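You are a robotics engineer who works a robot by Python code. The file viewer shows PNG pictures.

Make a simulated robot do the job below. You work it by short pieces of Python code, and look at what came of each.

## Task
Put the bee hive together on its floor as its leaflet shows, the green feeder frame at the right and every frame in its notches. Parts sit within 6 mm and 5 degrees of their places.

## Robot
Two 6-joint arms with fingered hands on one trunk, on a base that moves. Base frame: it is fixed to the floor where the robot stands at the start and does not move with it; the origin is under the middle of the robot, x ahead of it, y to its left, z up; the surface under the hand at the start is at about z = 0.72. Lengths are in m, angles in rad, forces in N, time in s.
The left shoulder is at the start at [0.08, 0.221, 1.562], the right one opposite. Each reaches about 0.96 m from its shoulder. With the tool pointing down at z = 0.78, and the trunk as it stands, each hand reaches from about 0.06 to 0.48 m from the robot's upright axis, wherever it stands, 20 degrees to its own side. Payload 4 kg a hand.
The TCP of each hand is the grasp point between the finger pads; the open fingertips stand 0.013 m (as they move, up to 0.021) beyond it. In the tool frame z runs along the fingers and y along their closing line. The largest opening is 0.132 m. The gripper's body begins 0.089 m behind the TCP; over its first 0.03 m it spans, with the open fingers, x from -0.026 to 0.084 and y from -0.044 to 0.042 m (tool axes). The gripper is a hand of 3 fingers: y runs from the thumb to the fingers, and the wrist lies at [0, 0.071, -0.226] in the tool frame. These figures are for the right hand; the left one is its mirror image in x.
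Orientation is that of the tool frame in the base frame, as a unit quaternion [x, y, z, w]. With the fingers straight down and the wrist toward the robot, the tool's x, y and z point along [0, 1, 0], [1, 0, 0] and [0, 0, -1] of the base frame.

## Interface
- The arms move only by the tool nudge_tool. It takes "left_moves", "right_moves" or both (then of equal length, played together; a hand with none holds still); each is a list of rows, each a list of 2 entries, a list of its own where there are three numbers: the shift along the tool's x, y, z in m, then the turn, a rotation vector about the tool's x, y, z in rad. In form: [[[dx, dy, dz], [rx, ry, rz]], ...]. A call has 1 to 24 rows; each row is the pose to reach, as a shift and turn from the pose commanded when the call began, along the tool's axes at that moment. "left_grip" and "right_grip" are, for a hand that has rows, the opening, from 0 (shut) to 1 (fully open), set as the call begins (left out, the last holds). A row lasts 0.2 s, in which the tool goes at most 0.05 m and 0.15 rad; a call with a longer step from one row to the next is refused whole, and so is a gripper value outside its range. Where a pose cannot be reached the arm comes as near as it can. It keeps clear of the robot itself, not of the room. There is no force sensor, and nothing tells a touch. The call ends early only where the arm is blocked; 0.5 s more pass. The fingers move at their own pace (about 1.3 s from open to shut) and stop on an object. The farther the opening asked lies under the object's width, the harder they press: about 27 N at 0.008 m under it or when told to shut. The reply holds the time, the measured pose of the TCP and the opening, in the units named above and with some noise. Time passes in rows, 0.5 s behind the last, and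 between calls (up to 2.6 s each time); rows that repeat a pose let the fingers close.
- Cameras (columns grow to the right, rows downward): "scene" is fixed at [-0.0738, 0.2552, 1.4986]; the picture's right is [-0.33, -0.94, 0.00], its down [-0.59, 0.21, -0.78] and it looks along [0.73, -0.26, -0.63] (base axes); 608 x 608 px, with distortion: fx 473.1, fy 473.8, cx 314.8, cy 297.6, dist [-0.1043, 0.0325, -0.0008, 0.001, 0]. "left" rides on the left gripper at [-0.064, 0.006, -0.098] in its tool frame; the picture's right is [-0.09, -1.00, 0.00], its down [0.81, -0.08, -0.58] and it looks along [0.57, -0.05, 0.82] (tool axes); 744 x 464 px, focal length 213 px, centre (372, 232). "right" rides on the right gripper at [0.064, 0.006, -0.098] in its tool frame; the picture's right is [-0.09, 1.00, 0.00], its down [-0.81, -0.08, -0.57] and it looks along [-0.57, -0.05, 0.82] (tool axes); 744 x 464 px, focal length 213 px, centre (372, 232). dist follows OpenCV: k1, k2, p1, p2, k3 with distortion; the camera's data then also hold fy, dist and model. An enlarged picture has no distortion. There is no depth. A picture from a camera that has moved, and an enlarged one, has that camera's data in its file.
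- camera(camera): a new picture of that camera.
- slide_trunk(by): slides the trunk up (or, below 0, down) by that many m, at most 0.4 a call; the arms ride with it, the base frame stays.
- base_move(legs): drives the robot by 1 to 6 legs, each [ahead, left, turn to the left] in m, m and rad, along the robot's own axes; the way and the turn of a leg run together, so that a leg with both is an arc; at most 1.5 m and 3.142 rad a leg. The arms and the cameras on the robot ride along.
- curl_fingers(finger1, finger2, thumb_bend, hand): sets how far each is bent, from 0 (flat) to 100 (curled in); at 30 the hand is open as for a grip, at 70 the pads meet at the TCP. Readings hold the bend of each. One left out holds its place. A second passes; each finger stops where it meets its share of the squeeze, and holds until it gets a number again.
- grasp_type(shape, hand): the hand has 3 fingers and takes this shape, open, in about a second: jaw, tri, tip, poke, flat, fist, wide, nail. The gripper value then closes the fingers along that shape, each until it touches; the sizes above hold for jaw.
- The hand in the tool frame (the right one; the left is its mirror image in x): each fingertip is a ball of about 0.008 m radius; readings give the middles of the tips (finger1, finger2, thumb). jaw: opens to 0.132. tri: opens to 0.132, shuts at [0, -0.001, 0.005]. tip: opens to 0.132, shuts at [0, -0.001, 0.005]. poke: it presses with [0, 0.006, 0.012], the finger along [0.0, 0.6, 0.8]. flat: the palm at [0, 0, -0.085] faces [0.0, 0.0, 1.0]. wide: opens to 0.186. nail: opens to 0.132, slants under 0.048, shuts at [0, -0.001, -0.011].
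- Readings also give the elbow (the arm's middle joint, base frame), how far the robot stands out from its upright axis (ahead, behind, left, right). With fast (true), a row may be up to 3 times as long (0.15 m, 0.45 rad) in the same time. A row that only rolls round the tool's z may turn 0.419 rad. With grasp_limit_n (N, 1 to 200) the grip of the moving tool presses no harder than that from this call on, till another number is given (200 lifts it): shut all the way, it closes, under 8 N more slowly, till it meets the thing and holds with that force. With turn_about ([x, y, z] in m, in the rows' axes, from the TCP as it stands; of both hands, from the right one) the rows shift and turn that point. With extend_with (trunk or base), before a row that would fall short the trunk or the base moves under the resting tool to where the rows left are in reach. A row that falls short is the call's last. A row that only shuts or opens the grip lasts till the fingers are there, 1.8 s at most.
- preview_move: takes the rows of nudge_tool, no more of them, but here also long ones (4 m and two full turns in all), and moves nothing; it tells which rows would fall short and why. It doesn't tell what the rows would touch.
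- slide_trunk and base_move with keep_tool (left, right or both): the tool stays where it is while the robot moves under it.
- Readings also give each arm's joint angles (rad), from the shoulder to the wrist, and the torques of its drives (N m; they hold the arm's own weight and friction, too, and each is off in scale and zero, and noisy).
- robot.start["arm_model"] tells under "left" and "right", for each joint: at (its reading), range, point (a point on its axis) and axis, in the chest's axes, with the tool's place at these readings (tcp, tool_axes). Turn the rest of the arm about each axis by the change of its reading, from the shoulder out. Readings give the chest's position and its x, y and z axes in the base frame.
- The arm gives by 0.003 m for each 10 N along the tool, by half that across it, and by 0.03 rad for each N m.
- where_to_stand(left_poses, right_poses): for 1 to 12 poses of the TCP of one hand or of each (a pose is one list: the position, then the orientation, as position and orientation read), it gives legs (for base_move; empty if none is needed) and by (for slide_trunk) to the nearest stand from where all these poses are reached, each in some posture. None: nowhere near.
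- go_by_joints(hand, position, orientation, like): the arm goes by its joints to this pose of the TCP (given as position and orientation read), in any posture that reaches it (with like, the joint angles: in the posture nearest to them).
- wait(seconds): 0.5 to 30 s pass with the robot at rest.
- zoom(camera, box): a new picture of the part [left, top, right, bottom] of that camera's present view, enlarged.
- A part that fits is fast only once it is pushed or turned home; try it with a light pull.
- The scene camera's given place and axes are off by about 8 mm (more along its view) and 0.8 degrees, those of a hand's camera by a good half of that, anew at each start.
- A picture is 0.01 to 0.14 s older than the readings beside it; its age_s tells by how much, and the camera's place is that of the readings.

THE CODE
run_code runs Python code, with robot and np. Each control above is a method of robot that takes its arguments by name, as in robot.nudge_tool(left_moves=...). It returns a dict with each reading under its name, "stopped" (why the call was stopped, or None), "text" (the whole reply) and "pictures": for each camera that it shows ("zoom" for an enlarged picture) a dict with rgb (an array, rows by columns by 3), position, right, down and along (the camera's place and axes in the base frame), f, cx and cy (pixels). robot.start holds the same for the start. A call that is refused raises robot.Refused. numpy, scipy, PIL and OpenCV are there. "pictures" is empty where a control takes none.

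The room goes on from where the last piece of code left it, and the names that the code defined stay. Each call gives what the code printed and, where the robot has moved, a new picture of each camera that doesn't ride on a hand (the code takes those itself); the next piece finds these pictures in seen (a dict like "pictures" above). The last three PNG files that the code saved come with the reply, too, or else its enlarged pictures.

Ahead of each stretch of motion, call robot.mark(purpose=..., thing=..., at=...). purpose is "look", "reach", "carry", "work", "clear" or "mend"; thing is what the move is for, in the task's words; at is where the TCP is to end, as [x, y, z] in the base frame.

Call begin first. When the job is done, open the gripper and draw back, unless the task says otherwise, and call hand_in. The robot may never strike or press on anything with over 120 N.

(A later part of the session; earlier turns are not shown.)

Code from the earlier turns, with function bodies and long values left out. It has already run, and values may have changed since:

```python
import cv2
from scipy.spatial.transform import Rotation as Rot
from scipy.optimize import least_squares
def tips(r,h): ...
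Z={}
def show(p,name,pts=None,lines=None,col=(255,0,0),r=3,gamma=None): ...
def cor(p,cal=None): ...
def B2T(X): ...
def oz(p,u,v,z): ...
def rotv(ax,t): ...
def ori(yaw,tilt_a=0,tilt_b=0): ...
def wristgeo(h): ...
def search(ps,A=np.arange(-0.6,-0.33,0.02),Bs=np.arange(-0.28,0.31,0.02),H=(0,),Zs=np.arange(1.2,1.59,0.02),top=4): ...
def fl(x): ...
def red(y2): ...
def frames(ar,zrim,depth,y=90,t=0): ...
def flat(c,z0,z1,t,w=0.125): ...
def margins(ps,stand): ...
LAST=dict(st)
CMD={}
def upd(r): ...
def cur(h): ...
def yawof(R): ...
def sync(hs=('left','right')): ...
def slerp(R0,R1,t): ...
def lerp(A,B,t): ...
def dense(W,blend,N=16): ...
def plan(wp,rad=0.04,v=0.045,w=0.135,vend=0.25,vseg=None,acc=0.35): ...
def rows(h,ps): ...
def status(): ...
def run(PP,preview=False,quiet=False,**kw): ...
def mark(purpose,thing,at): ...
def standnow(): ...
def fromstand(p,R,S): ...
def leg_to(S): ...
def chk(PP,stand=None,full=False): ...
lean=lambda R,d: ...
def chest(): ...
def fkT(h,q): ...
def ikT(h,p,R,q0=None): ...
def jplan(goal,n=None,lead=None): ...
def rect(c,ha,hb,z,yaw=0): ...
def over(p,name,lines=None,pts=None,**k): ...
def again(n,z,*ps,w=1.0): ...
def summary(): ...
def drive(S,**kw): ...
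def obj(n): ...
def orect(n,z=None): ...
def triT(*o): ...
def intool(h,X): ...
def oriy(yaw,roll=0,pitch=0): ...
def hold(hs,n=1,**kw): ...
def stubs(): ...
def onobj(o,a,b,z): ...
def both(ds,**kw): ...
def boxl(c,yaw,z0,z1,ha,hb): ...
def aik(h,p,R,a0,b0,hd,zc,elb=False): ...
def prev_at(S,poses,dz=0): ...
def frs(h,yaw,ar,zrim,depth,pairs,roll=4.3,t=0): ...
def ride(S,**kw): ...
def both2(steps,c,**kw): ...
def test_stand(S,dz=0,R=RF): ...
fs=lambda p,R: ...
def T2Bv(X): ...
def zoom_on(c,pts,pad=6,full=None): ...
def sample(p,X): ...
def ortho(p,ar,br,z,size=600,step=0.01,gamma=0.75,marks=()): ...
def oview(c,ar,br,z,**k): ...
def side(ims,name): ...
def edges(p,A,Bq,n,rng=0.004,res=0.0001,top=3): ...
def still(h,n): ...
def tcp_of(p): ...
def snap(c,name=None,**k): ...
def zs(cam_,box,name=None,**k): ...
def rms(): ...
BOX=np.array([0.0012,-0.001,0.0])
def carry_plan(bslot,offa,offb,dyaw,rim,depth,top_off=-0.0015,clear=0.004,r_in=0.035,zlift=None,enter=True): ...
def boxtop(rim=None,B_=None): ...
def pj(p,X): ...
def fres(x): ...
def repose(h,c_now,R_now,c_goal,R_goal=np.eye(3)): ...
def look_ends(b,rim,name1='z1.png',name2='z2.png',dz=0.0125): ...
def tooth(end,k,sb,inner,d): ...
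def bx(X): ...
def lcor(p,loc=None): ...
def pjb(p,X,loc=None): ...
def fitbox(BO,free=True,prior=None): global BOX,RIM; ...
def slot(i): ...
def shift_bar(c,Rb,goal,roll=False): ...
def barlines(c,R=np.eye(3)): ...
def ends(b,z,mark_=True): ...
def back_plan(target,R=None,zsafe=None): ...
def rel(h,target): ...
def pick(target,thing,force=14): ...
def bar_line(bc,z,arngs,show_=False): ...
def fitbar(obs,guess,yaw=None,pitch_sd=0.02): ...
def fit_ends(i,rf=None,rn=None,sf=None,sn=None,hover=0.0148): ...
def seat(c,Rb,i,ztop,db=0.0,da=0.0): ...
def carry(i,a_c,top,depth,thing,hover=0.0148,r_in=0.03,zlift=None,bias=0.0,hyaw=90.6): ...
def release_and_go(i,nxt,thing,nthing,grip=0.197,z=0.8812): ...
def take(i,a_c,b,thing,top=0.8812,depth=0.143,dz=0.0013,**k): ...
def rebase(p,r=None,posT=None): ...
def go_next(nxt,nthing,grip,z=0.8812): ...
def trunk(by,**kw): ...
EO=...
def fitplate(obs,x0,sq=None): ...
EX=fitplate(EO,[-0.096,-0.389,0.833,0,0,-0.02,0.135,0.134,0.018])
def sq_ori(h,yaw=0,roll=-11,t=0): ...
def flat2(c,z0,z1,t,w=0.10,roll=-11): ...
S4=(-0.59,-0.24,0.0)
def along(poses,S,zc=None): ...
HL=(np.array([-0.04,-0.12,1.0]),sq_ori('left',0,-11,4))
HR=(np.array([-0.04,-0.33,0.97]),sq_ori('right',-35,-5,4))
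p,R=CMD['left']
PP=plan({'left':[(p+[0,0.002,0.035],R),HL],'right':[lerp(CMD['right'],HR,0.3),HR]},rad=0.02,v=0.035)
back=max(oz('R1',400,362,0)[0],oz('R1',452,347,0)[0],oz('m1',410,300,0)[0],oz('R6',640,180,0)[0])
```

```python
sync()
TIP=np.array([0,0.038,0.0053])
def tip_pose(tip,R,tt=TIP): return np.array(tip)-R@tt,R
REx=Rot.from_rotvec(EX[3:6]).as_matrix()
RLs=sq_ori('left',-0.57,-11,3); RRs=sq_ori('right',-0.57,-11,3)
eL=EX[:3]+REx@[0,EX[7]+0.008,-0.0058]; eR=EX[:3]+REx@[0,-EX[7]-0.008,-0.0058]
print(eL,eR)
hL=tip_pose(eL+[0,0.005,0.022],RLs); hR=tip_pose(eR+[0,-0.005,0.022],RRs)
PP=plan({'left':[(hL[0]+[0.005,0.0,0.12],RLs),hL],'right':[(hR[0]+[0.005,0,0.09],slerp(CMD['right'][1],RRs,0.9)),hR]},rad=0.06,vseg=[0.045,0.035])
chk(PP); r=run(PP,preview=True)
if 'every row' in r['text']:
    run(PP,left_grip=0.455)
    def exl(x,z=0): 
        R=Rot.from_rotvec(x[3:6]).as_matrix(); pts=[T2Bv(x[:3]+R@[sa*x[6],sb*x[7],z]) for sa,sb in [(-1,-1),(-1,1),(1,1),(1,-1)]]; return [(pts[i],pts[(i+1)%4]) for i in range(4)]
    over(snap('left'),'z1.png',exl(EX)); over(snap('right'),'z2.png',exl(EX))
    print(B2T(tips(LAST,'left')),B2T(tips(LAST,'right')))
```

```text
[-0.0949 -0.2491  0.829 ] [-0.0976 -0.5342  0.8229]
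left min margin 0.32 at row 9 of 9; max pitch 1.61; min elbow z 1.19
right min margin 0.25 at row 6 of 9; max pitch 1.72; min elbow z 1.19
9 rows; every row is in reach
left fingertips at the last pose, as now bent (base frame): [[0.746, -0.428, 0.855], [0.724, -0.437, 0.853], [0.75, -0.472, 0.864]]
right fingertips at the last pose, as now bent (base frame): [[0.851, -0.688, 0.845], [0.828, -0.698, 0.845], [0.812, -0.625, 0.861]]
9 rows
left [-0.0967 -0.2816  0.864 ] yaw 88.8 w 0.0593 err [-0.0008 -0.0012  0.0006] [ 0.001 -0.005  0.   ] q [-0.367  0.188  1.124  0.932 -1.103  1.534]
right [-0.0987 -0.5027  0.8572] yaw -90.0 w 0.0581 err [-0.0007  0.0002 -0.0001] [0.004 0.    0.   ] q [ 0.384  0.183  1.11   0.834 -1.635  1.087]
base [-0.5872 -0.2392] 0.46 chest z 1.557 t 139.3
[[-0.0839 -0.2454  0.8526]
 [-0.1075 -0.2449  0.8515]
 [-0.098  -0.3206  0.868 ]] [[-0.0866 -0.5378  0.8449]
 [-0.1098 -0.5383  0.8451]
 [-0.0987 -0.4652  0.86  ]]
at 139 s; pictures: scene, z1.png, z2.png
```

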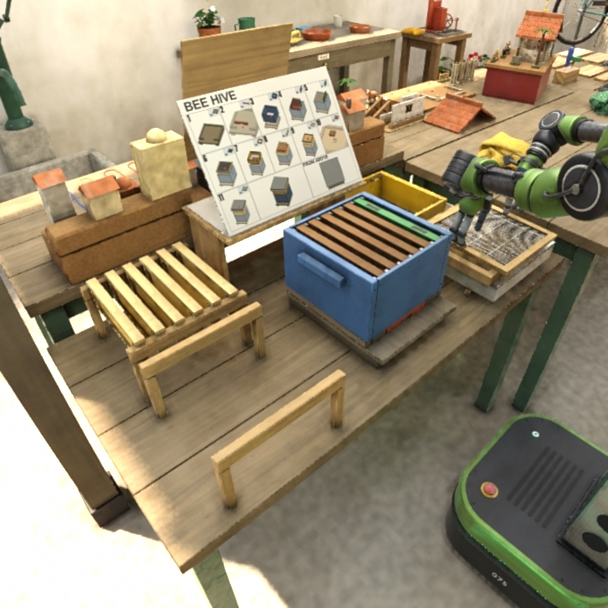

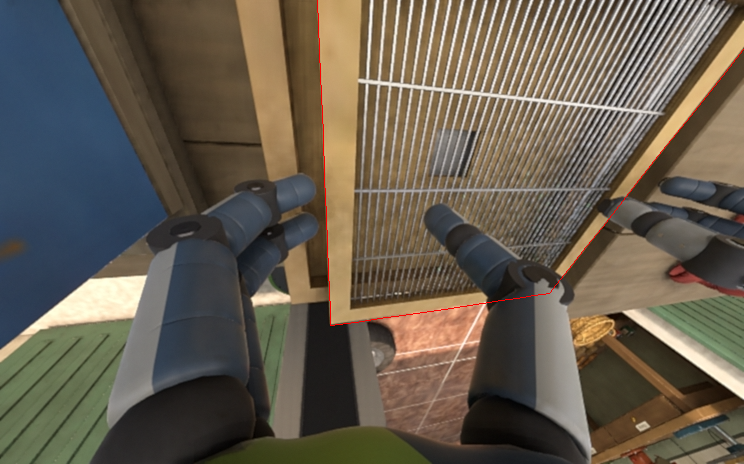

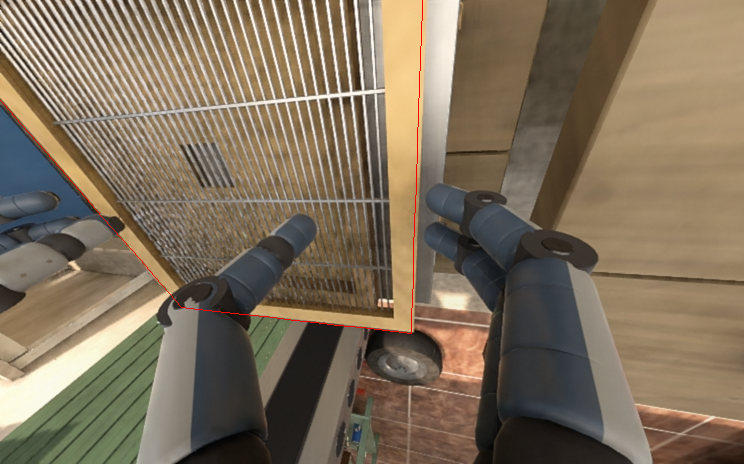

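```python
pl,Rl=CMD['left']; pr,Rr=CMD['right']
TQ0={h:np.array(LAST[h+'_joint torques']) for h in CMD}
PP=plan({'left':[(pl+[0,-0.0005,-0.0235],Rl),(pl+[0,-0.009,-0.0235],Rl)],'right':[(pr+[0,0.0005,-0.0225],Rr),(pr+[0,0.009,-0.0225],Rr)]},rad=0.003,v=0.012,vseg=[0.012,0.004])
run(PP)
for h in CMD: print(B2T(tips(LAST,h)),LAST[h+'_fingertips'],np.array(LAST[h+'_joint torques'])-TQ0[h])
zs('left',[230,130,470,280],'z1.png',gamma=0.8); zs('right',[290,140,530,290],'z2.png',gamma=0.8); zs('scene',[440,195,530,285],'z3.png');
```

```text
6 rows
left [-0.0962 -0.289   0.8391] yaw 88.9 w 0.0619 err [-0.0003  0.0003 -0.0008] [ 0.005 -0.008  0.003] q [-0.384  0.234  0.988  0.967 -1.037  1.464]
right [-0.097  -0.4963  0.8354] yaw -90.2 w 0.0616 err [ 0.0009 -0.0024  0.0006] [-0.002 -0.    -0.004] q [ 0.365  0.206  1.011  0.836 -1.567  1.042]
base [-0.5872 -0.2392] 0.46 chest z 1.557 t 141.0
[[-0.0826 -0.2512  0.828 ]
 [-0.1067 -0.2502  0.826 ]
 [-0.0974 -0.3281  0.843 ]] [[-0.0126, 0.0395, 0.0046], [0.0116, 0.0404, 0.005], [0.0007, -0.0391, 0.0034]] [-1.49  0.58  0.16 -0.01  0.61 -0.22  0.12]
[[-0.0839 -0.5346  0.8238]
 [-0.1077 -0.535   0.8219]
 [-0.0969 -0.4588  0.838 ]] [[0.013, 0.0398, 0.0049], [-0.0108, 0.0406, 0.0054], [-0.0002, -0.0373, 0.0045]] [-1.72 -1.26  0.34 -1.    0.69 -0.54 -0.02]
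at 141 s; pictures: scene, z1.png, z2.png, z3.png
```

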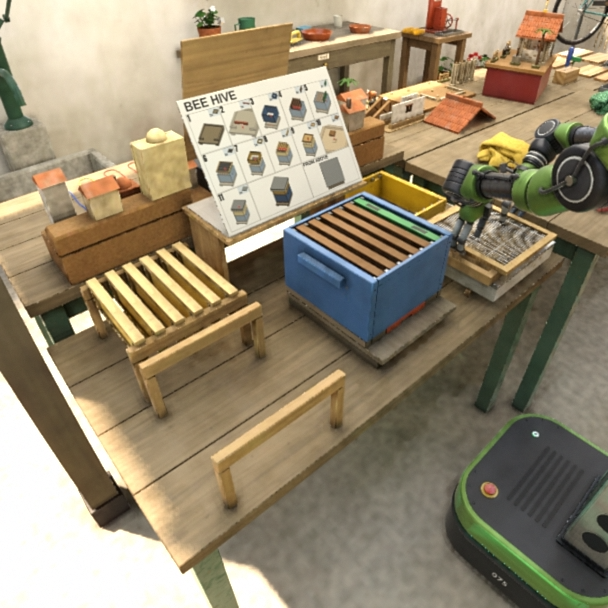

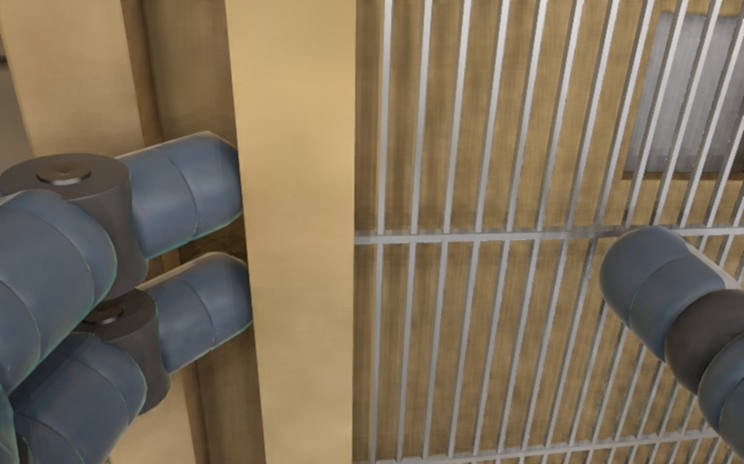

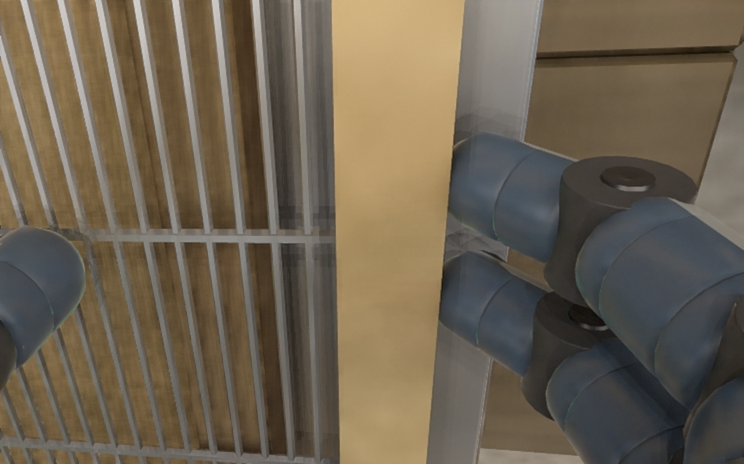

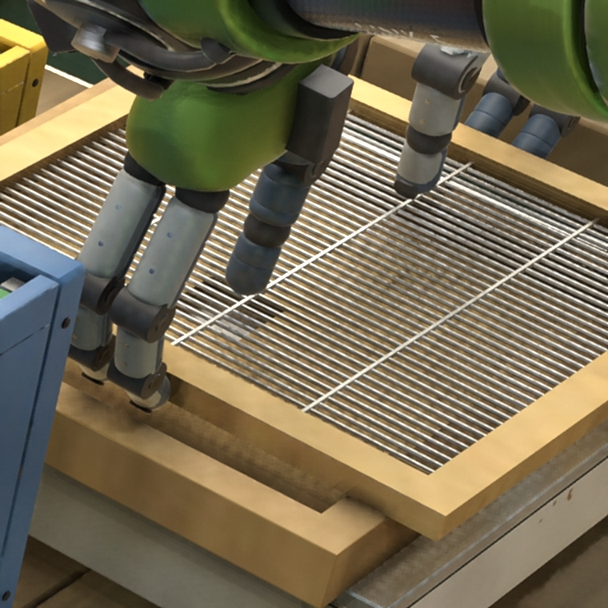

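```python
mark('carry','queen excluder',(0,0.1,0.963))
pl,Rl=CMD['left']; pr,Rr=CMD['right']
PP=plan({'left':[(pl+[0,-0.0055,0],Rl),(pl+[0,-0.0055,0.027],Rl)],'right':[(pr+[0,0.0055,0],Rr),(pr+[0,0.0055,0.032],Rr)]},rad=0.001,v=0.012,vseg=[0.004,0.012])
run(PP)
for h in CMD: print(B2T(tips(LAST,h)),LAST[h+'_fingertips'],np.array(LAST[h+'_joint torques'])-TQ0[h])
zs('left',[230,130,470,280],'z1.png',gamma=0.8); zs('right',[290,140,530,290],'z2.png',gamma=0.8); zs('scene',[420,170,570,320],'z3.png');
```

```text
6 rows
left [-0.0965 -0.2909  0.8635] yaw 88.9 w 0.0631 err [-0.0006  0.004  -0.0034] [ 0.012 -0.005  0.003] q [-0.393  0.199  1.115  0.918 -1.084  1.56 ]
right [-0.0968 -0.4936  0.869 ] yaw -90.3 w 0.062 err [ 0.0011 -0.0052  0.0022] [-0.008  0.001 -0.004] q [ 0.356  0.157  1.182  0.836 -1.637  1.138]
base [-0.5872 -0.2392] 0.46 chest z 1.557 t 142.9
[[-0.0826 -0.2505  0.8521]
 [-0.107  -0.2507  0.8503]
 [-0.0977 -0.3299  0.8671]] [[-0.0129, 0.042, 0.0047], [0.0116, 0.0417, 0.0052], [0.0007, -0.0391, 0.0034]] [-6.83  4.77  0.01  4.    4.19 -0.13  0.06]
[[-0.0848 -0.5335  0.857 ]
 [-0.1087 -0.5334  0.8563]
 [-0.0966 -0.4561  0.8714]] [[0.0119, 0.0414, 0.0051], [-0.012, 0.0415, 0.0046], [-0.0002, -0.0373, 0.0045]] [-6.67 -3.64  0.1  -0.78  3.29 -1.75  0.  ]
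at 143 s; pictures: scene, z1.png, z2.png, z3.png
```

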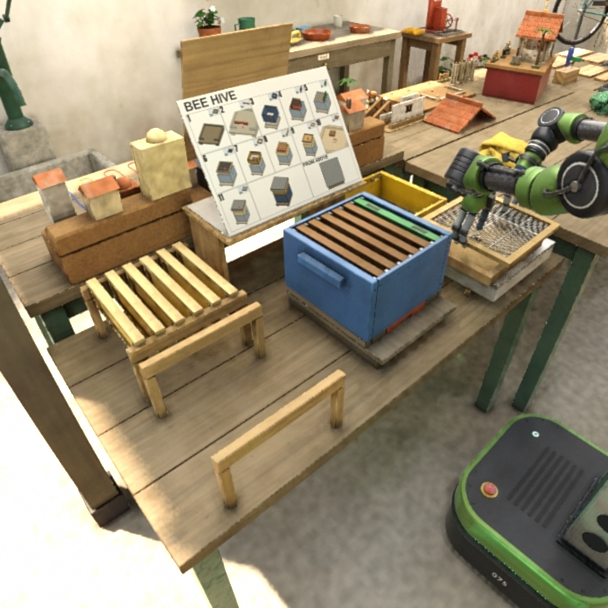

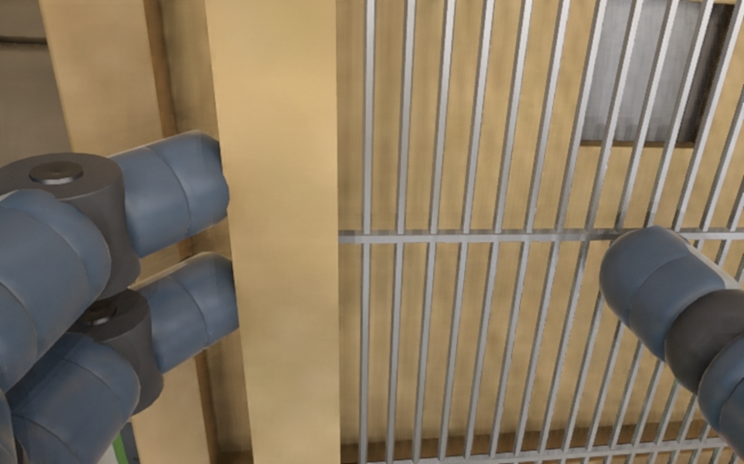

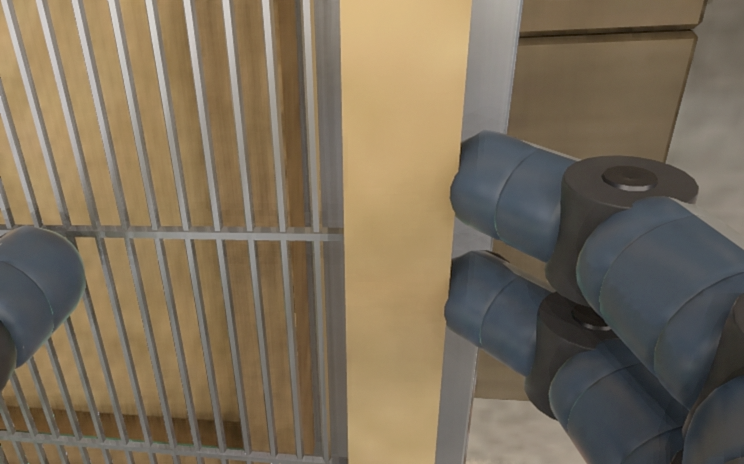

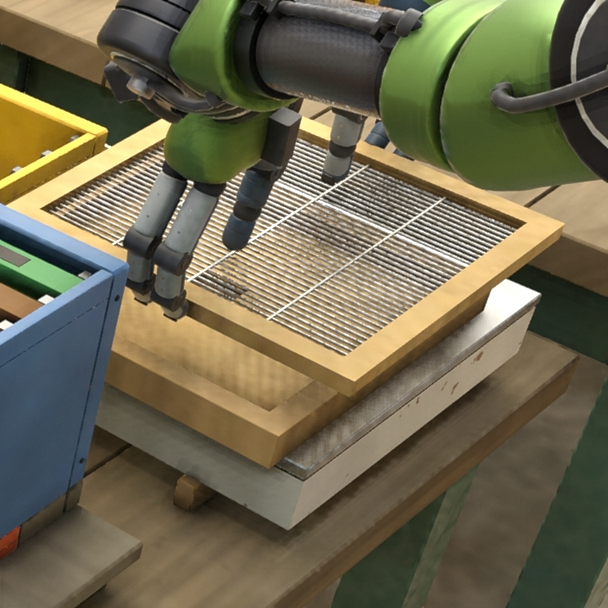

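```python
Z['y1']=zs('right',[290,140,530,290],'z1.png',gamma=0.8)
Z['y2']=zs('left',[540,130,744,257],'z2.png',gamma=0.8)
Z['y3']=zs('right',[0,140,200,265],'z3.png',gamma=0.8)
def rimwidth(h,bo,zg,sgn):
    p=zoom_on(h,[(a,bo+b_,zg) for a in(-0.075,-0.03) for b_ in(-0.025,0.025)])
    o=edges(p,(-0.075,bo,zg),(-0.03,bo,zg),(0,1,0),rng=0.005); i=edges(p,(-0.075,bo-sgn*0.018,zg),(-0.03,bo-sgn*0.018,zg),(0,1,0),rng=0.005)
    w=0.018+sgn*(o[0][0]-i[0][0])/1000; zc=B2T(cor(p)['position'])[2]
    print(h,o,i,'width',round(w,4),'-> top z',round(zc-(zc-zg)*0.018/w,4),'tips z',B2T(tips(LAST,h))[:2,2])
rimwidth('right',-0.5265,0.860,-1); rimwidth('left',-0.2575,0.857,1)
```

```text
right [(np.float64(-1.9), 0.29), (np.float64(-4.0), 0.04), (np.float64(3.3), 0.0)] [(np.float64(3.6), 0.91), (np.float64(2.5), 0.64), (np.float64(-1.7), 0.48)] width 0.0235 -> top z 0.8838 tips z [0.857  0.8563]
left [(np.float64(2.0), 0.54), (np.float64(-0.3), 0.0), (np.float64(-1.6), 0.0)] [(np.float64(-2.2), 0.75), (np.float64(-3.3), 0.7), (np.float64(2.2), 0.48)] width 0.0222 -> top z 0.8765 tips z [0.8521 0.8503]
at 143 s; pictures: z1.png, z2.png, z3.png
```

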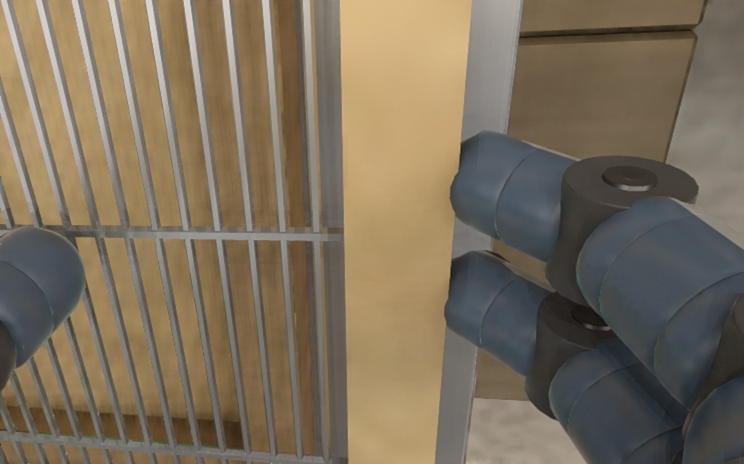

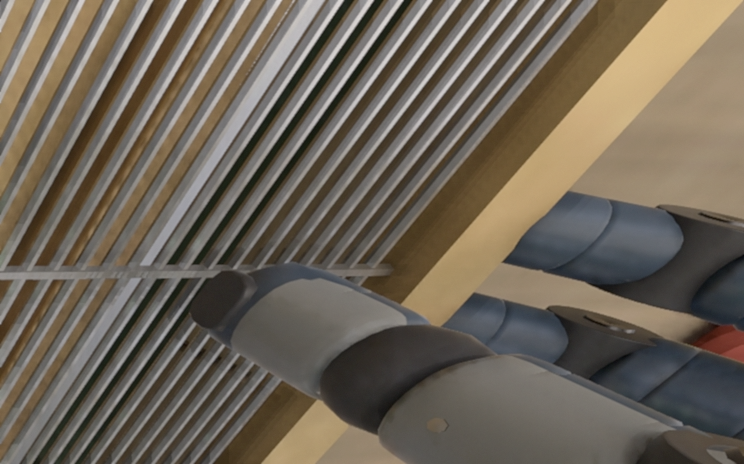

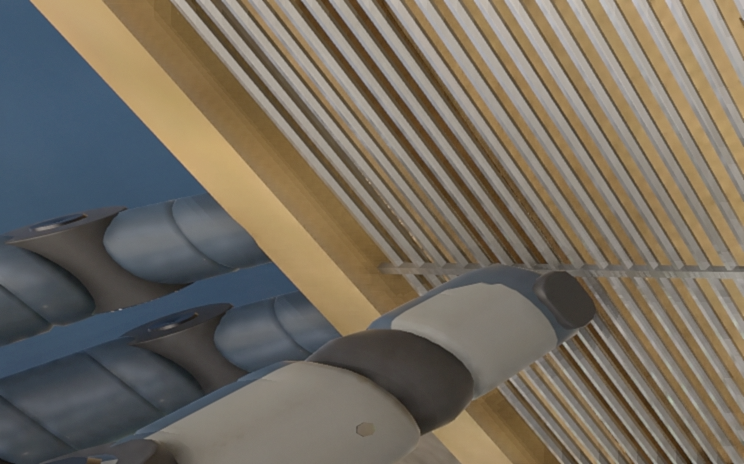

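```python
a0=zs('right',[290,140,530,290]); b0=zs('left',[230,130,470,280])
upd(robot.wait(seconds=2.0))
a1=zs('right',[290,140,530,290],'z1.png',gamma=0.8); b1=zs('left',[230,130,470,280],'z2.png',gamma=0.8)
def shiftpx(p,q,box):
    g=lambda r:cv2.cvtColor(r['rgb'],cv2.COLOR_RGB2GRAY).astype(np.float32)[box[1]:box[3],box[0]:box[2]]
    M=np.eye(2,3,dtype=np.float32); cc,M=cv2.findTransformECC(g(p),g(q),M,cv2.MOTION_TRANSLATION); return M[:,2].round(2)
print(shiftpx(a0,a1,(200,222,350,248)),shiftpx(b0,b1,(330,222,480,250)))
status()
```

```text
[-12.65 -25.18] [ 3.41 16.97]
left [-0.0966 -0.2892  0.8644] yaw 89.1 w 0.0603 err [-0.0007  0.0056 -0.0025] [ 0.018 -0.004  0.005] q [-0.389  0.199  1.115  0.913 -1.086  1.562]
right [-0.0973 -0.496   0.8678] yaw -90.4 w 0.0598 err [ 0.0006 -0.0076  0.001 ] [-0.01  -0.    -0.007] q [ 0.358  0.159  1.183  0.833 -1.637  1.138]
base [-0.5872 -0.2392] 0.46 chest z 1.557 t 144.9
at 145 s; pictures: scene, z1.png, z2.png
```

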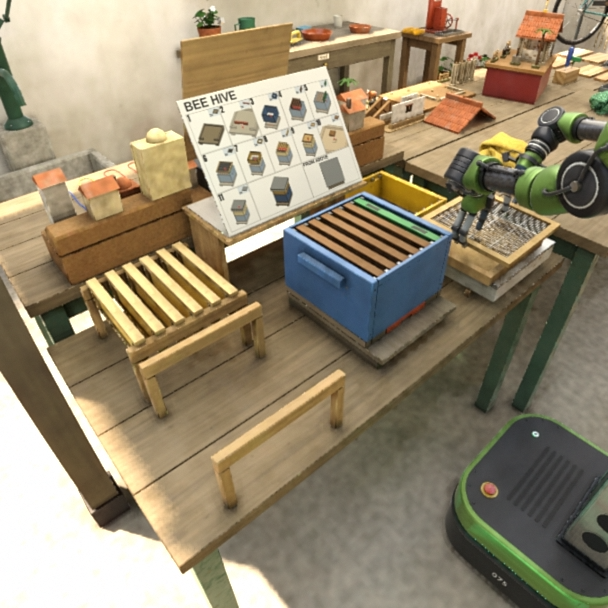

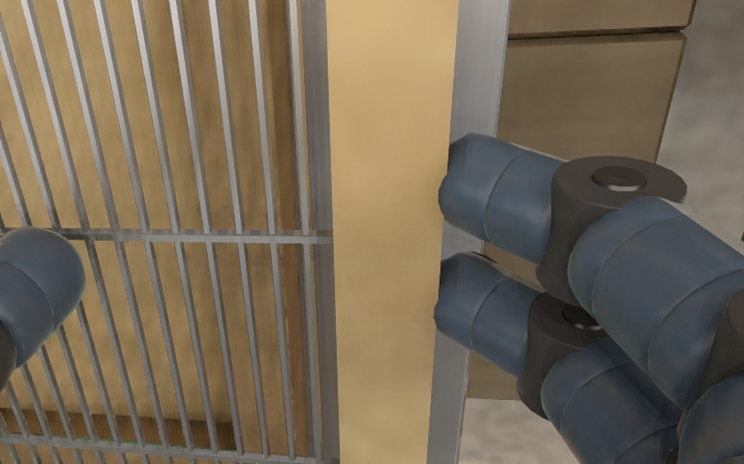

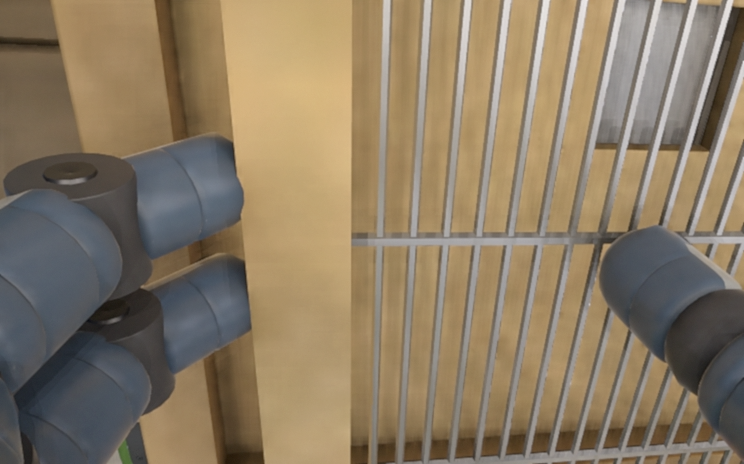

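```python
print({h:(np.array(LAST[h+'_joint torques'])-TQ0[h]).round(1).tolist() for h in CMD})
def both3(steps,c,relax=0.0,**kw):
    "steps: (shift, rotvec) of the held thing about point c; relax: each hand moves out by this much"
    c=np.array(c,float); out={}
    for h,sg in (('left',1),('right',-1)):
        out[h]=[]
        for d,rv in steps:
            Rr_=Rot.from_rotvec(rv).as_matrix(); out[h].append((c+Rr_@(CMD[h][0]+[0,sg*relax,0]-c)+np.array(d),Rr_@CMD[h][1]))
    return plan(out,**kw)
cE=np.array([-0.0964,-0.3917,0.857]); dE=np.r_[BOX[:2]-cE[:2],0]; yE=BOX[2]-EX[5]
PP=both3([((0.02,0.01,0.13),(0,0.004,0)),(dE+[0,-0.03,0.13],(0,0.012,yE)),(dE+[0,0,0.108],(0,0.012,yE))],cE,relax=0.001,rad=[0.035,0.03],v=0.035,acc=0.2)
chk(PP); r=run(PP,preview=True)
if 'every row' in r['text']:
    run(PP)
    print({h:(np.array(LAST[h+'_joint torques'])-TQ0[h]).round(1).tolist() for h in CMD})
    Z['w1']=zs('scene',[270,170,460,300]); Z['w2']=snap('left'); Z['w3']=snap('right')
    L_=rect(BOX,0.135,0.1346,0.968,BOX[2])
    show(lcor(Z['w1']),'z1.png',lines=L_); over(Z['w2'],'z2.png',L_); over(Z['w3'],'z3.png',L_)
```

```text
{'left': [-9.7, 6.7, 0.1, 4.9, 5.9, -0.1, 0.0], 'right': [-9.2, -4.9, -0.2, -2.1, 4.6, -2.4, 0.1]}
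left min margin 0.13 at row 15 of 18; max pitch 1.84; min elbow z 1.19
right min margin 0.13 at row 5 of 18; max pitch 1.84; min elbow z 1.19
18 rows; every row is in reach
left fingertips at the last pose, as now bent (base frame): [[0.685, -0.028, 0.963], [0.663, -0.038, 0.962], [0.703, -0.104, 0.979]]
right fingertips at the last pose, as now bent (base frame): [[0.79, -0.277, 0.964], [0.768, -0.286, 0.963], [0.749, -0.213, 0.979]]
18 rows
left [0.0009 0.1057 0.9739] yaw 90.3 w 0.059 err [ 0.0013  0.0076 -0.001 ] [ 0.013 -0.007  0.003] q [ 0.429  0.487  1.026  0.829 -1.824  1.21 ]
right [ 0.0023 -0.1032  0.9725] yaw -89.2 w 0.0578 err [ 0.0006 -0.0058 -0.0024] [-0.014  0.002 -0.004] q [-0.449  0.515  0.97   0.841 -1.147  1.775]
base [-0.5872 -0.2392] 0.46 chest z 1.5591 t 149.1
{'left': [-11.1, 0.5, -0.0, -2.7, 5.7, -1.8, 0.0], 'right': [-11.2, 12.0, -0.3, 5.1, 4.3, 1.4, 0.0]}
at 149 s; pictures: scene, z1.png, z2.png, z3.png
```

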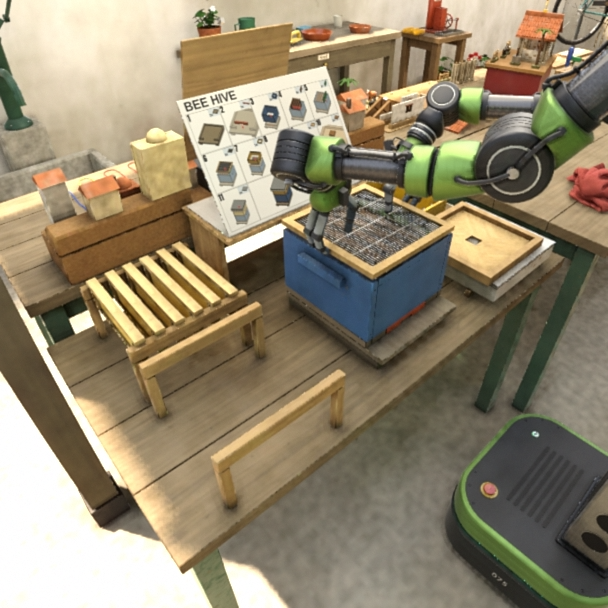

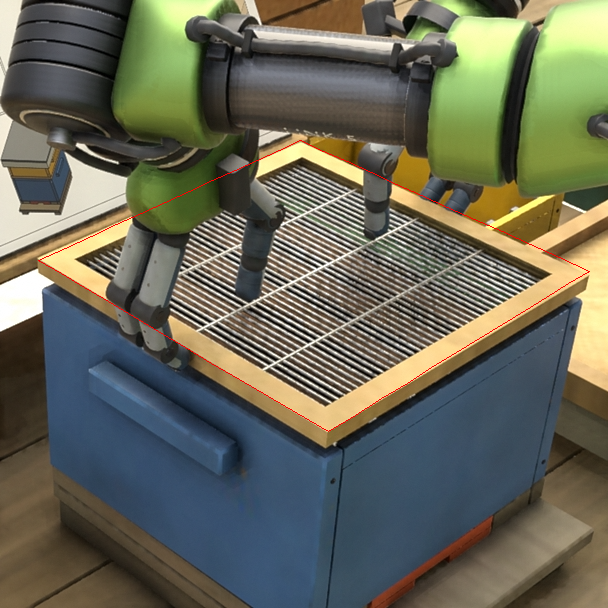

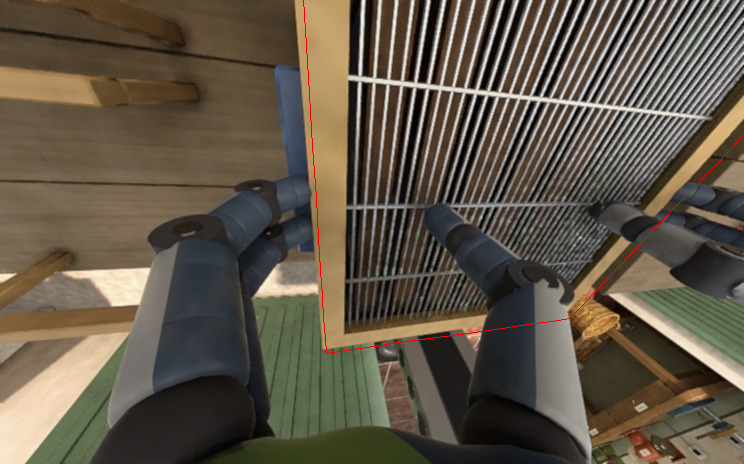

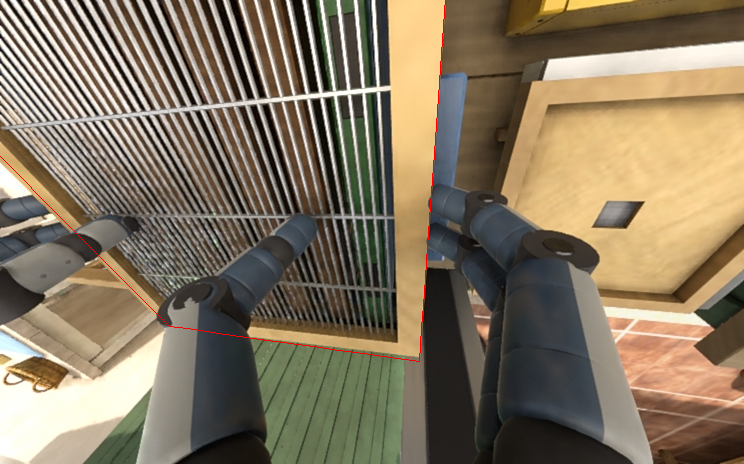

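```python
run(both3([((0,-0.0005,-0.0098),(0,0,0))],(0,0,0.96),v=0.005))
Z['w1']=zs('scene',[270,170,460,300]); show(lcor(Z['w1']),'z1.png',lines=rect(BOX,0.135,0.1346,0.958,BOX[2]))
print('brown box corner',triT(('b2',438,55),('R2',403,68)))
def sup(tl,tr,c,z): return [('left',(c[0]-0.089,c[1]+0.126,z),ori(-90,tl)),('right',(c[0]+0.089,c[1]-0.126,z),ori(-90,tr))]
for tl,tr in ((15,25),(20,30),(20,40)):
    best=[]
    for a0 in np.arange(-0.52,-0.33,0.02):
        for b0 in np.arange(-0.28,-0.1,0.02):
            k=dict(A=np.array([a0]),Bs=np.array([b0]),top=1)
            s1=search(sup(tl,tr,(0.242,-0.354),0.796)+sup(tl,tr,(0.242,-0.354),0.83),**k)[0]
            s2=search(sup(tl,tr,(0.242,-0.354),0.796+1.58-s1[4])+sup(tl,tr,(0.1,-0.33),1.06)+sup(tl,tr,(0,-0.15),1.06)+sup(tl,tr,(0,0),1.06)+sup(tl,tr,(0,0),1.034),Zs=np.array([1.58]),**k)[0]
            best.append((min(s1[0],s2[0]),s1,s2[0]))
    best.sort(key=lambda x:-x[0]); print(tl,tr,[(fl([b[1]]),float(b[2])) for b in best[:3]])
```

```text
4 rows
left [-0.0008  0.1064  0.9657] yaw 90.3 w 0.059 err [-0.0004  0.0088  0.0006] [ 0.013 -0.007  0.003] q [ 0.429  0.492  0.988  0.822 -1.803  1.185]
right [ 0.0024 -0.1033  0.964 ] yaw -89.2 w 0.0584 err [ 0.0008 -0.0054 -0.0011] [-0.014  0.002 -0.004] q [-0.45   0.524  0.932  0.852 -1.124  1.749]
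base [-0.5872 -0.2392] 0.46 chest z 1.5591 t 150.3
brown box corner (array([ 0.4098, -0.5173,  0.9591]), [0.0014, 0.0014])
15 25 [([(0.04, -0.5, -0.28, 0.0, 1.26)], 0.03), ([(0.01, -0.52, -0.28, 0.0, 1.22)], 0.02), ([(0.04, -0.5, -0.26, 0.0, 1.26)], 0.01)]
20 30 [([(0.09, -0.5, -0.28, 0.0, 1.26)], 0.08), ([(0.08, -0.5, -0.26, 0.0, 1.26)], 0.06), ([(0.12, -0.48, -0.28, 0.0, 1.3)], 0.06)]
20 40 [([(0.12, -0.52, -0.28, 0.0, 1.26)], 0.1), ([(0.11, -0.52, -0.26, 0.0, 1.26)], 0.08), ([(0.12, -0.5, -0.28, 0.0, 1.28)], 0.08)]
at 150 s; pictures: scene, z1.png
```

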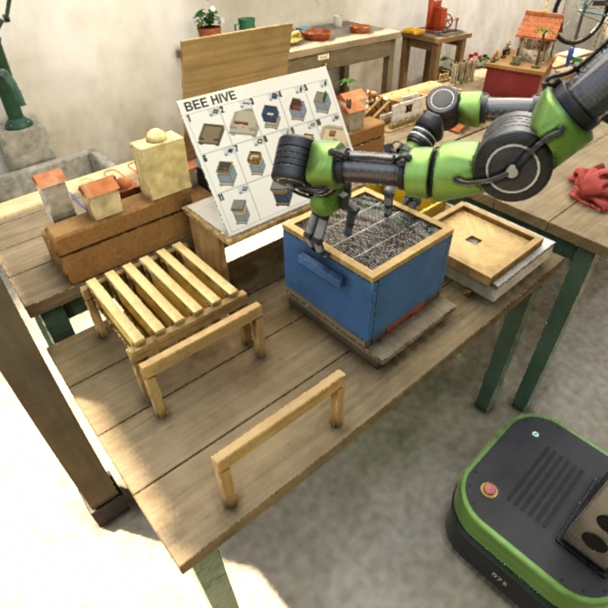

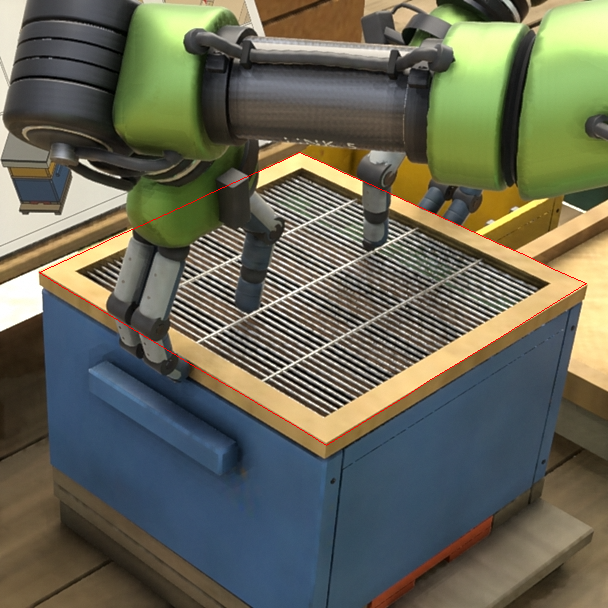

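```python
def armpts(h,p,R,S):
    ex,ey,ez,_=[float(x[0]) for x in aik(h,p,R,*[np.array([v]) for v in S],elb=True)]
    sg=1 if h=='left' else -1; E=np.array([S[0],S[1],0])+rotv([0,0,1],S[2])@[ex,sg*ey,ez]
    W=np.array(p)+R@[0,0.071,-0.226]; return E,W
def boxdist(X,lo,hi): return np.linalg.norm(np.maximum(0,np.maximum(np.array(lo)-X,X-np.array(hi))),axis=-1)
def clearance(h,p,R,S,top=0.958):
    E,W=armpts(h,p,R,S); t=np.linspace(0,1,12)[:,None]; fa=E+t*(W-E)
    pts=np.r_[fa,[np.array(p)+R@x for x in ([0,0.045,-0.17],[0,0.015,-0.12],[0,0.056,-0.044],[0,-0.054,-0.045],[(-0.07 if h=='left' else 0.07),0.006,-0.1])]]
    rad=np.r_[0.085,0.07,[0.055]*8,0.06,0.065,0.04,0.045,0.012,0.012,0.02]
    obs={'hive':((-0.135,-0.135,0.7),(0.137,0.135,top)),'ledge':((0.178,-0.183,0.925),(0.4,0.253,0.945)),'leaf1':((0.205,-0.176,0.94),(0.4,0.25,1.03)),'leaf2':((0.245,-0.176,1.03),(0.4,0.25,1.11)),'leaf3':((0.285,-0.176,1.11),(0.4,0.25,1.21)),'brown':((0.405,-0.52,0.7),(0.6,0.7,0.96))}
    d={k:(boxdist(pts,*v)-rad) for k,v in obs.items()}
    return {k:(round(float(v.min()),3),int(v.argmin())) for k,v in d.items() if v.min()<0.06}
def so(h,t,roll): return rotv([0,1,0],-np.radians(t))@oriy(90 if h=='left' else -90,roll)
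def sup(RL_,RR_,c,z): return [('left',(c[0]-0.089,c[1]+0.126,z),RL_),('right',(c[0]+0.089,c[1]-0.126,z),RR_)]
pr2=[(0.52,-0.057,1),(0.477,-0.019,1),(0.434,0.019,1),(0.391,0.057,1),(0.348,0.095,1),(0.305,-0.095,1)]
FR=frs('left',90,0.218,1.048,0.075,pr2,roll=3.5)
for tl,rl,tr,rr in ((12,10,25,3),(12,10,35,6),(12,10,40,10)):
    RL_,RR_=so('left',tl,rl),so('right',tr,rr)
    pk=search(sup(RL_,RR_,(0.242,-0.354),0.796)+sup(RL_,RR_,(0.242,-0.354),0.9),Zs=np.arange(1.42,1.5,0.02),Bs=np.arange(-0.27,-0.1,0.01),A=np.arange(-0.45,-0.335,0.01),top=1)[0]
    S=(pk[1],pk[2],0,pk[4]); print(tl,rl,tr,rr,'pick',fl([pk]),[clearance(h,p,R,S) for h,p,R in sup(RL_,RR_,(0.242,-0.354),0.796)])
    pt=sup(RL_,RR_,(0,0),1.034)+sup(RL_,RR_,(0,0),1.06)
    print('   put+frames',fl(search(pt+FR,A=np.arange(-0.55,-0.335,0.01),Bs=np.arange(0,0.3,0.01),Zs=np.array([1.56,1.58]),top=2)))
    print('   put',fl(search(pt,A=np.arange(-0.6,-0.335,0.01),Bs=np.arange(-0.3,0.3,0.01),Zs=np.array([1.58]),top=1)))
```

```text
12 10 25 3 pick [(0.34, -0.34, -0.27, 0.0, 1.42)] [{'hive': (0.022, 7), 'ledge': (0.027, 13), 'leaf1': (0.038, 11)}, {'brown': (0.033, 16)}]
   put+frames [(0.14, -0.34, 0.2, 0.0, 1.58), (0.13, -0.34, 0.18, 0.0, 1.56)]
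   put [(0.48, -0.59, 0.13, 0.0, 1.58)]
12 10 35 6 pick [(0.42, -0.34, -0.27, 0.0, 1.42)] [{'hive': (0.022, 7), 'ledge': (0.027, 13), 'leaf1': (0.038, 11)}, {'brown': (0.054, 16)}]
   put+frames [(0.2, -0.35, 0.23, 0.0, 1.56), (0.2, -0.35, 0.24, 0.0, 1.56)]
   put [(0.55, -0.58, 0.2, 0.0, 1.58)]
12 10 40 10 pick [(0.45, -0.34, -0.26, 0.0, 1.42)] [{'hive': (0.021, 7), 'ledge': (0.027, 13), 'leaf1': (0.038, 11)}, {}]
   put+frames [(0.21, -0.34, 0.28, 0.0, 1.56), (0.21, -0.34, 0.29, 0.0, 1.56)]
   put [(0.58, -0.59, 0.22, 0.0, 1.58)]
at 150 s; pictures: none, as the robot has not moved
```

```python
RLy,RRy=so('left',12,10),so('right',35,6)
for S in [(-0.35,-0.2,0,1.46),(-0.35,-0.2,0,1.49),(-0.37,-0.2,0,1.47)]:
    ps=sup(RLy,RRy,(0.242,-0.354),0.796); print(S,[clearance(h,p,R,S) for h,p,R in ps]); margins(ps,S)
S=(-0.35,-0.2,0,1.575)
margins(sup(RLy,RRy,(0.242,-0.354),0.9)+sup(RLy,RRy,(0.2,-0.36),0.96)+sup(RLy,RRy,(0.1,-0.39),1.03)+sup(RLy,RRy,(0,-0.40),1.058),S)
print(fl(search(FR,A=np.array([-0.35]),Bs=np.arange(0.14,0.3,0.02),Zs=np.array([1.575]),top=8)))
```

```text
(-0.35, -0.2, 0, 1.46) [{'hive': (0.027, 11), 'ledge': (0.027, 13), 'leaf1': (0.038, 11)}, {'brown': (0.054, 16)}]
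left [ 0.153 -0.228  0.796] 0.51 elbow z 1.09 pitch 1.07
right [ 0.331 -0.48   0.796] 0.2 elbow z 1.12 pitch 1.03
(-0.35, -0.2, 0, 1.49) [{'hive': (0.027, 11), 'ledge': (0.027, 13), 'leaf1': (0.038, 11)}, {'brown': (0.054, 16)}]
left [ 0.153 -0.228  0.796] 0.4 elbow z 1.13 pitch 0.98
right [ 0.331 -0.48   0.796] 0.1 elbow z 1.16 pitch 0.94
(-0.37, -0.2, 0, 1.47) [{'hive': (0.027, 11), 'ledge': (0.027, 13), 'leaf1': (0.038, 11)}, {'brown': (0.054, 16)}]
left [ 0.153 -0.228  0.796] 0.41 elbow z 1.11 pitch 1.03
right [ 0.331 -0.48   0.796] 0.1 elbow z 1.15 pitch 0.96
left [ 0.153 -0.228  0.9  ] 0.47 elbow z 1.21 pitch 1.03
right [ 0.331 -0.48   0.9  ] 0.17 elbow z 1.24 pitch 1.0
left [ 0.111 -0.234  0.96 ] 0.47 elbow z 1.2 pitch 1.2
right [ 0.289 -0.486  0.96 ] 0.52 elbow z 1.21 pitch 1.2
left [ 0.011 -0.264  1.03 ] 0.42 elbow z 1.2 pitch 1.34
right [ 0.189 -0.516  1.03 ] 0.45 elbow z 1.2 pitch 1.48
left [-0.089 -0.274  1.058] 0.39 elbow z 1.2 pitch 1.39
right [ 0.089 -0.526  1.058] 0.15 elbow z 1.2 pitch 1.65
[(0.16, -0.35, 0.24, 0.0, 1.58), (0.16, -0.35, 0.26, 0.0, 1.58), (0.14, -0.35, 0.22, 0.0, 1.58), (0.14, -0.35, 0.28, 0.0, 1.58), (0.12, -0.35, 0.2, 0.0, 1.58), (0.1, -0.35, 0.18, 0.0, 1.58), (0.07, -0.35, 0.16, 0.0, 1.58), (0.04, -0.35, 0.14, 0.0, 1.58)]
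at 150 s; pictures: none, as the robot has not moved
```

```python
S5=(-0.35,-0.2,standnow()[2]); DZ=1.47-LAST['chest position'][2]
preL=fromstand(np.array([0.115,-0.232,0.845-DZ]),RLy,S5); preR=fromstand(np.array([0.29,-0.48,0.845-DZ]),RRy,S5)
pl,Rl=CMD['left']; pr,Rr=CMD['right']
PP=plan({'left':[(pl+[0,0.02,0],Rl),(pl+[0,0.02,0.05],Rl),(np.array([-0.09,-0.24,1.02]),slerp(Rl,preL[1],0.8)),preL],
         'right':[(pr+[0,-0.02,0],Rr),(pr+[0,-0.025,0.04],Rr),(np.array([0.045,-0.47,0.98]),slerp(Rr,preR[1],0.9)),preR]},rad=[0.004,0.025,0.04],vseg=[0.008,0.03,0.045,0.04])
chk(PP); r=run(PP,preview=True); print(preL[0],preR[0])
s=np.r_[standnow(),LAST['chest position'][2]]
print(min(min([v[0] for v in clearance('left',p,R,s).values()]+[1]) for p,R in PP['left'][6:]))
if 'every row' in r['text']:
    mark('clear','queen excluder',pl+[0,0.02,0.05])
    r=run(PP)
    if not r['stopped']:
        mark('reach','yellow super',(0.153,-0.228,0.796))
        r=ride(S5)
        if not r['stopped']:
            trunk(DZ)
            Z['u1']=snap('left'); Z['u2']=snap('right'); Y=obj('B')
            over(Z['u1'],'z1.png',orect('B',0.810)); over(Z['u2'],'z2.png',orect('B',0.810))
```

```text
left min margin 0.07 at row 5 of 16; max pitch 1.90; min elbow z 1.19
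right min margin 0.20 at row 1 of 16; max pitch 1.31; min elbow z 1.19
16 rows; every row is in reach
left fingertips at the last pose, as now bent (base frame): [[0.711, -0.416, 0.938], [0.69, -0.425, 0.933], [0.732, -0.49, 0.923]]
right fingertips at the last pose, as now bent (base frame): [[0.995, -0.649, 0.94], [0.977, -0.657, 0.927], [0.962, -0.582, 0.928]]
[-0.1222 -0.2712  0.9341] [ 0.0528 -0.5192  0.9341]
1
16 rows
left [-0.1216 -0.2733  0.9341] yaw 92.0 w 0.0594 err [ 0.0005 -0.0021  0.    ] [ 0.     0.003 -0.001] q [-0.59   0.068  1.548  0.354 -1.173  2.03 ]
right [ 0.0531 -0.5195  0.9339] yaw -93.4 w 0.0584 err [ 0.0002 -0.0003 -0.0002] [0.    0.003 0.   ] q [ 0.251  0.173  1.306  0.792 -1.173  0.934]
base [-0.5872 -0.2392] 0.46 chest z 1.5582 t 154.1
left [ 0.1198 -0.2315  0.9334] yaw 92.1 w 0.0594 err [ 0.0103 -0.0054 -0.0007] [ 0.002 -0.001 -0.004] q [-0.595  0.061  1.559  0.347 -1.173  2.035]
right [ 0.2923 -0.4772  0.9333] yaw -93.5 w 0.0584 err [ 0.007  -0.0036 -0.0008] [ 0.003  0.002 -0.004] q [ 0.253  0.164  1.321  0.792 -1.175  0.935]
base [-0.3556 -0.1956] 0.63 chest z 1.5572 t 155.9
left [ 0.115  -0.2314  0.8466] yaw 92.1 w 0.0594 err [ 0.0056 -0.0053  0.0016] [ 0.002 -0.001 -0.004] q [-0.592  0.066  1.552  0.349 -1.173  2.032]
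right [ 0.2908 -0.4786  0.846 ] yaw -93.4 w 0.0584 err [ 0.0055 -0.0049  0.001 ] [-0.001 -0.002 -0.002] q [ 0.251  0.171  1.307  0.794 -1.171  0.932]
base [-0.3556 -0.1956] 0.63 chest z 1.4693 t 157.6
at 158 s; pictures: scene, z1.png, z2.png
```

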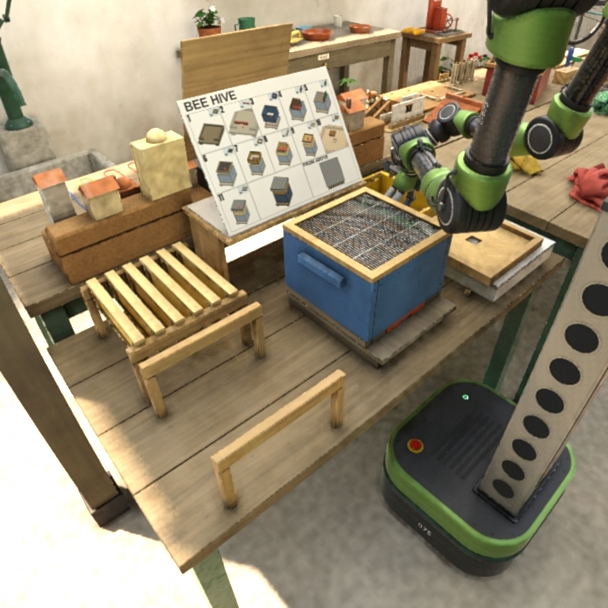

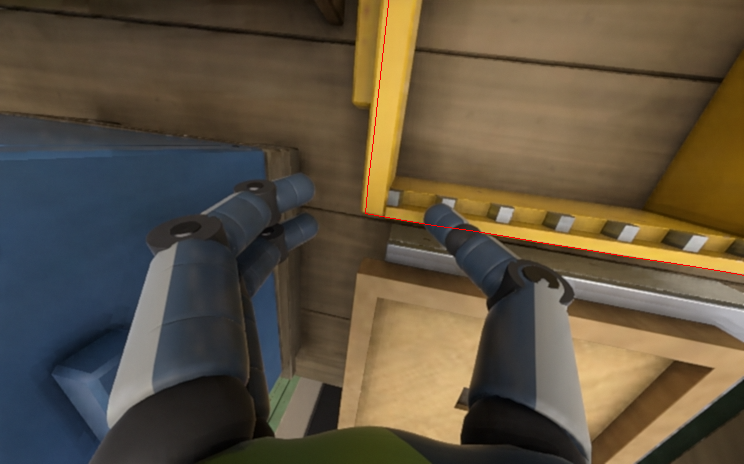

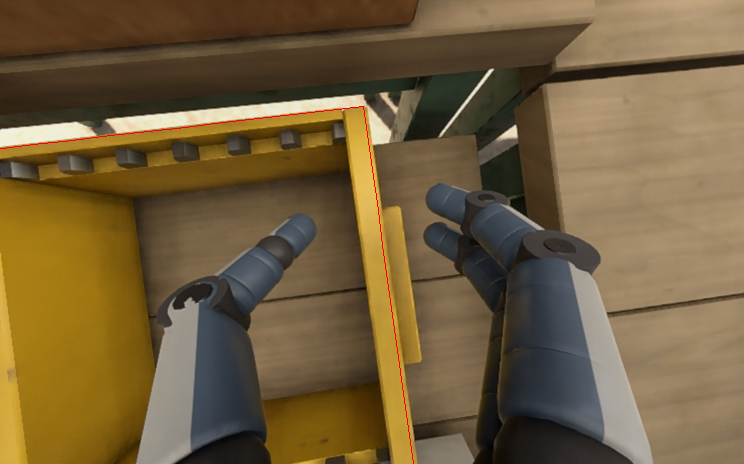

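```python
sync(); Y=obj('B')
RLy2=rotv([0,0,1],Y[2])@RLy; RRy2=rotv([0,0,1],Y[2])@RRy
gL=onobj(Y,-0.090,0.1255,0.7955); gR=onobj(Y,0.090,-0.1255,0.7965)
PP=plan({'left':[(gL+[-0.004,0,0.032],RLy2),(gL,RLy2)],'right':[(gR+[-0.008,0,0.034],RRy2),(gR,RRy2)]},rad=0.015,vseg=[0.03,0.018])
r=run(PP,preview=True)
if 'every row' in r['text']:
    run(PP,left_grip=0.275,right_grip=0.275)
    over(snap('left'),'z1.png',orect('B',0.810)); over(snap('right'),'z2.png',orect('B',0.810))
```

```text
4 rows; every row is in reach
left fingertips at the last pose, as now bent (base frame): [[0.95, -0.273, 0.798], [0.928, -0.282, 0.793], [0.971, -0.347, 0.783]]
right fingertips at the last pose, as now bent (base frame): [[1.239, -0.505, 0.802], [1.221, -0.512, 0.788], [1.205, -0.438, 0.79]]
4 rows
left [ 0.1512 -0.2283  0.7936] yaw 92.7 w 0.0358 err [ 0.      0.001  -0.0019] [ 0.003 -0.001  0.005] q [-0.543  0.173  1.269  0.4   -1.025  1.918]
right [ 0.3311 -0.4788  0.7949] yaw -93.4 w 0.0359 err [-0.0014  0.0007 -0.0016] [ 0.001 -0.002 -0.004] q [ 0.232  0.354  0.899  0.88  -1.005  0.756]
base [-0.3556 -0.1956] 0.63 chest z 1.4688 t 159.0
at 159 s; pictures: scene, z1.png, z2.png
```

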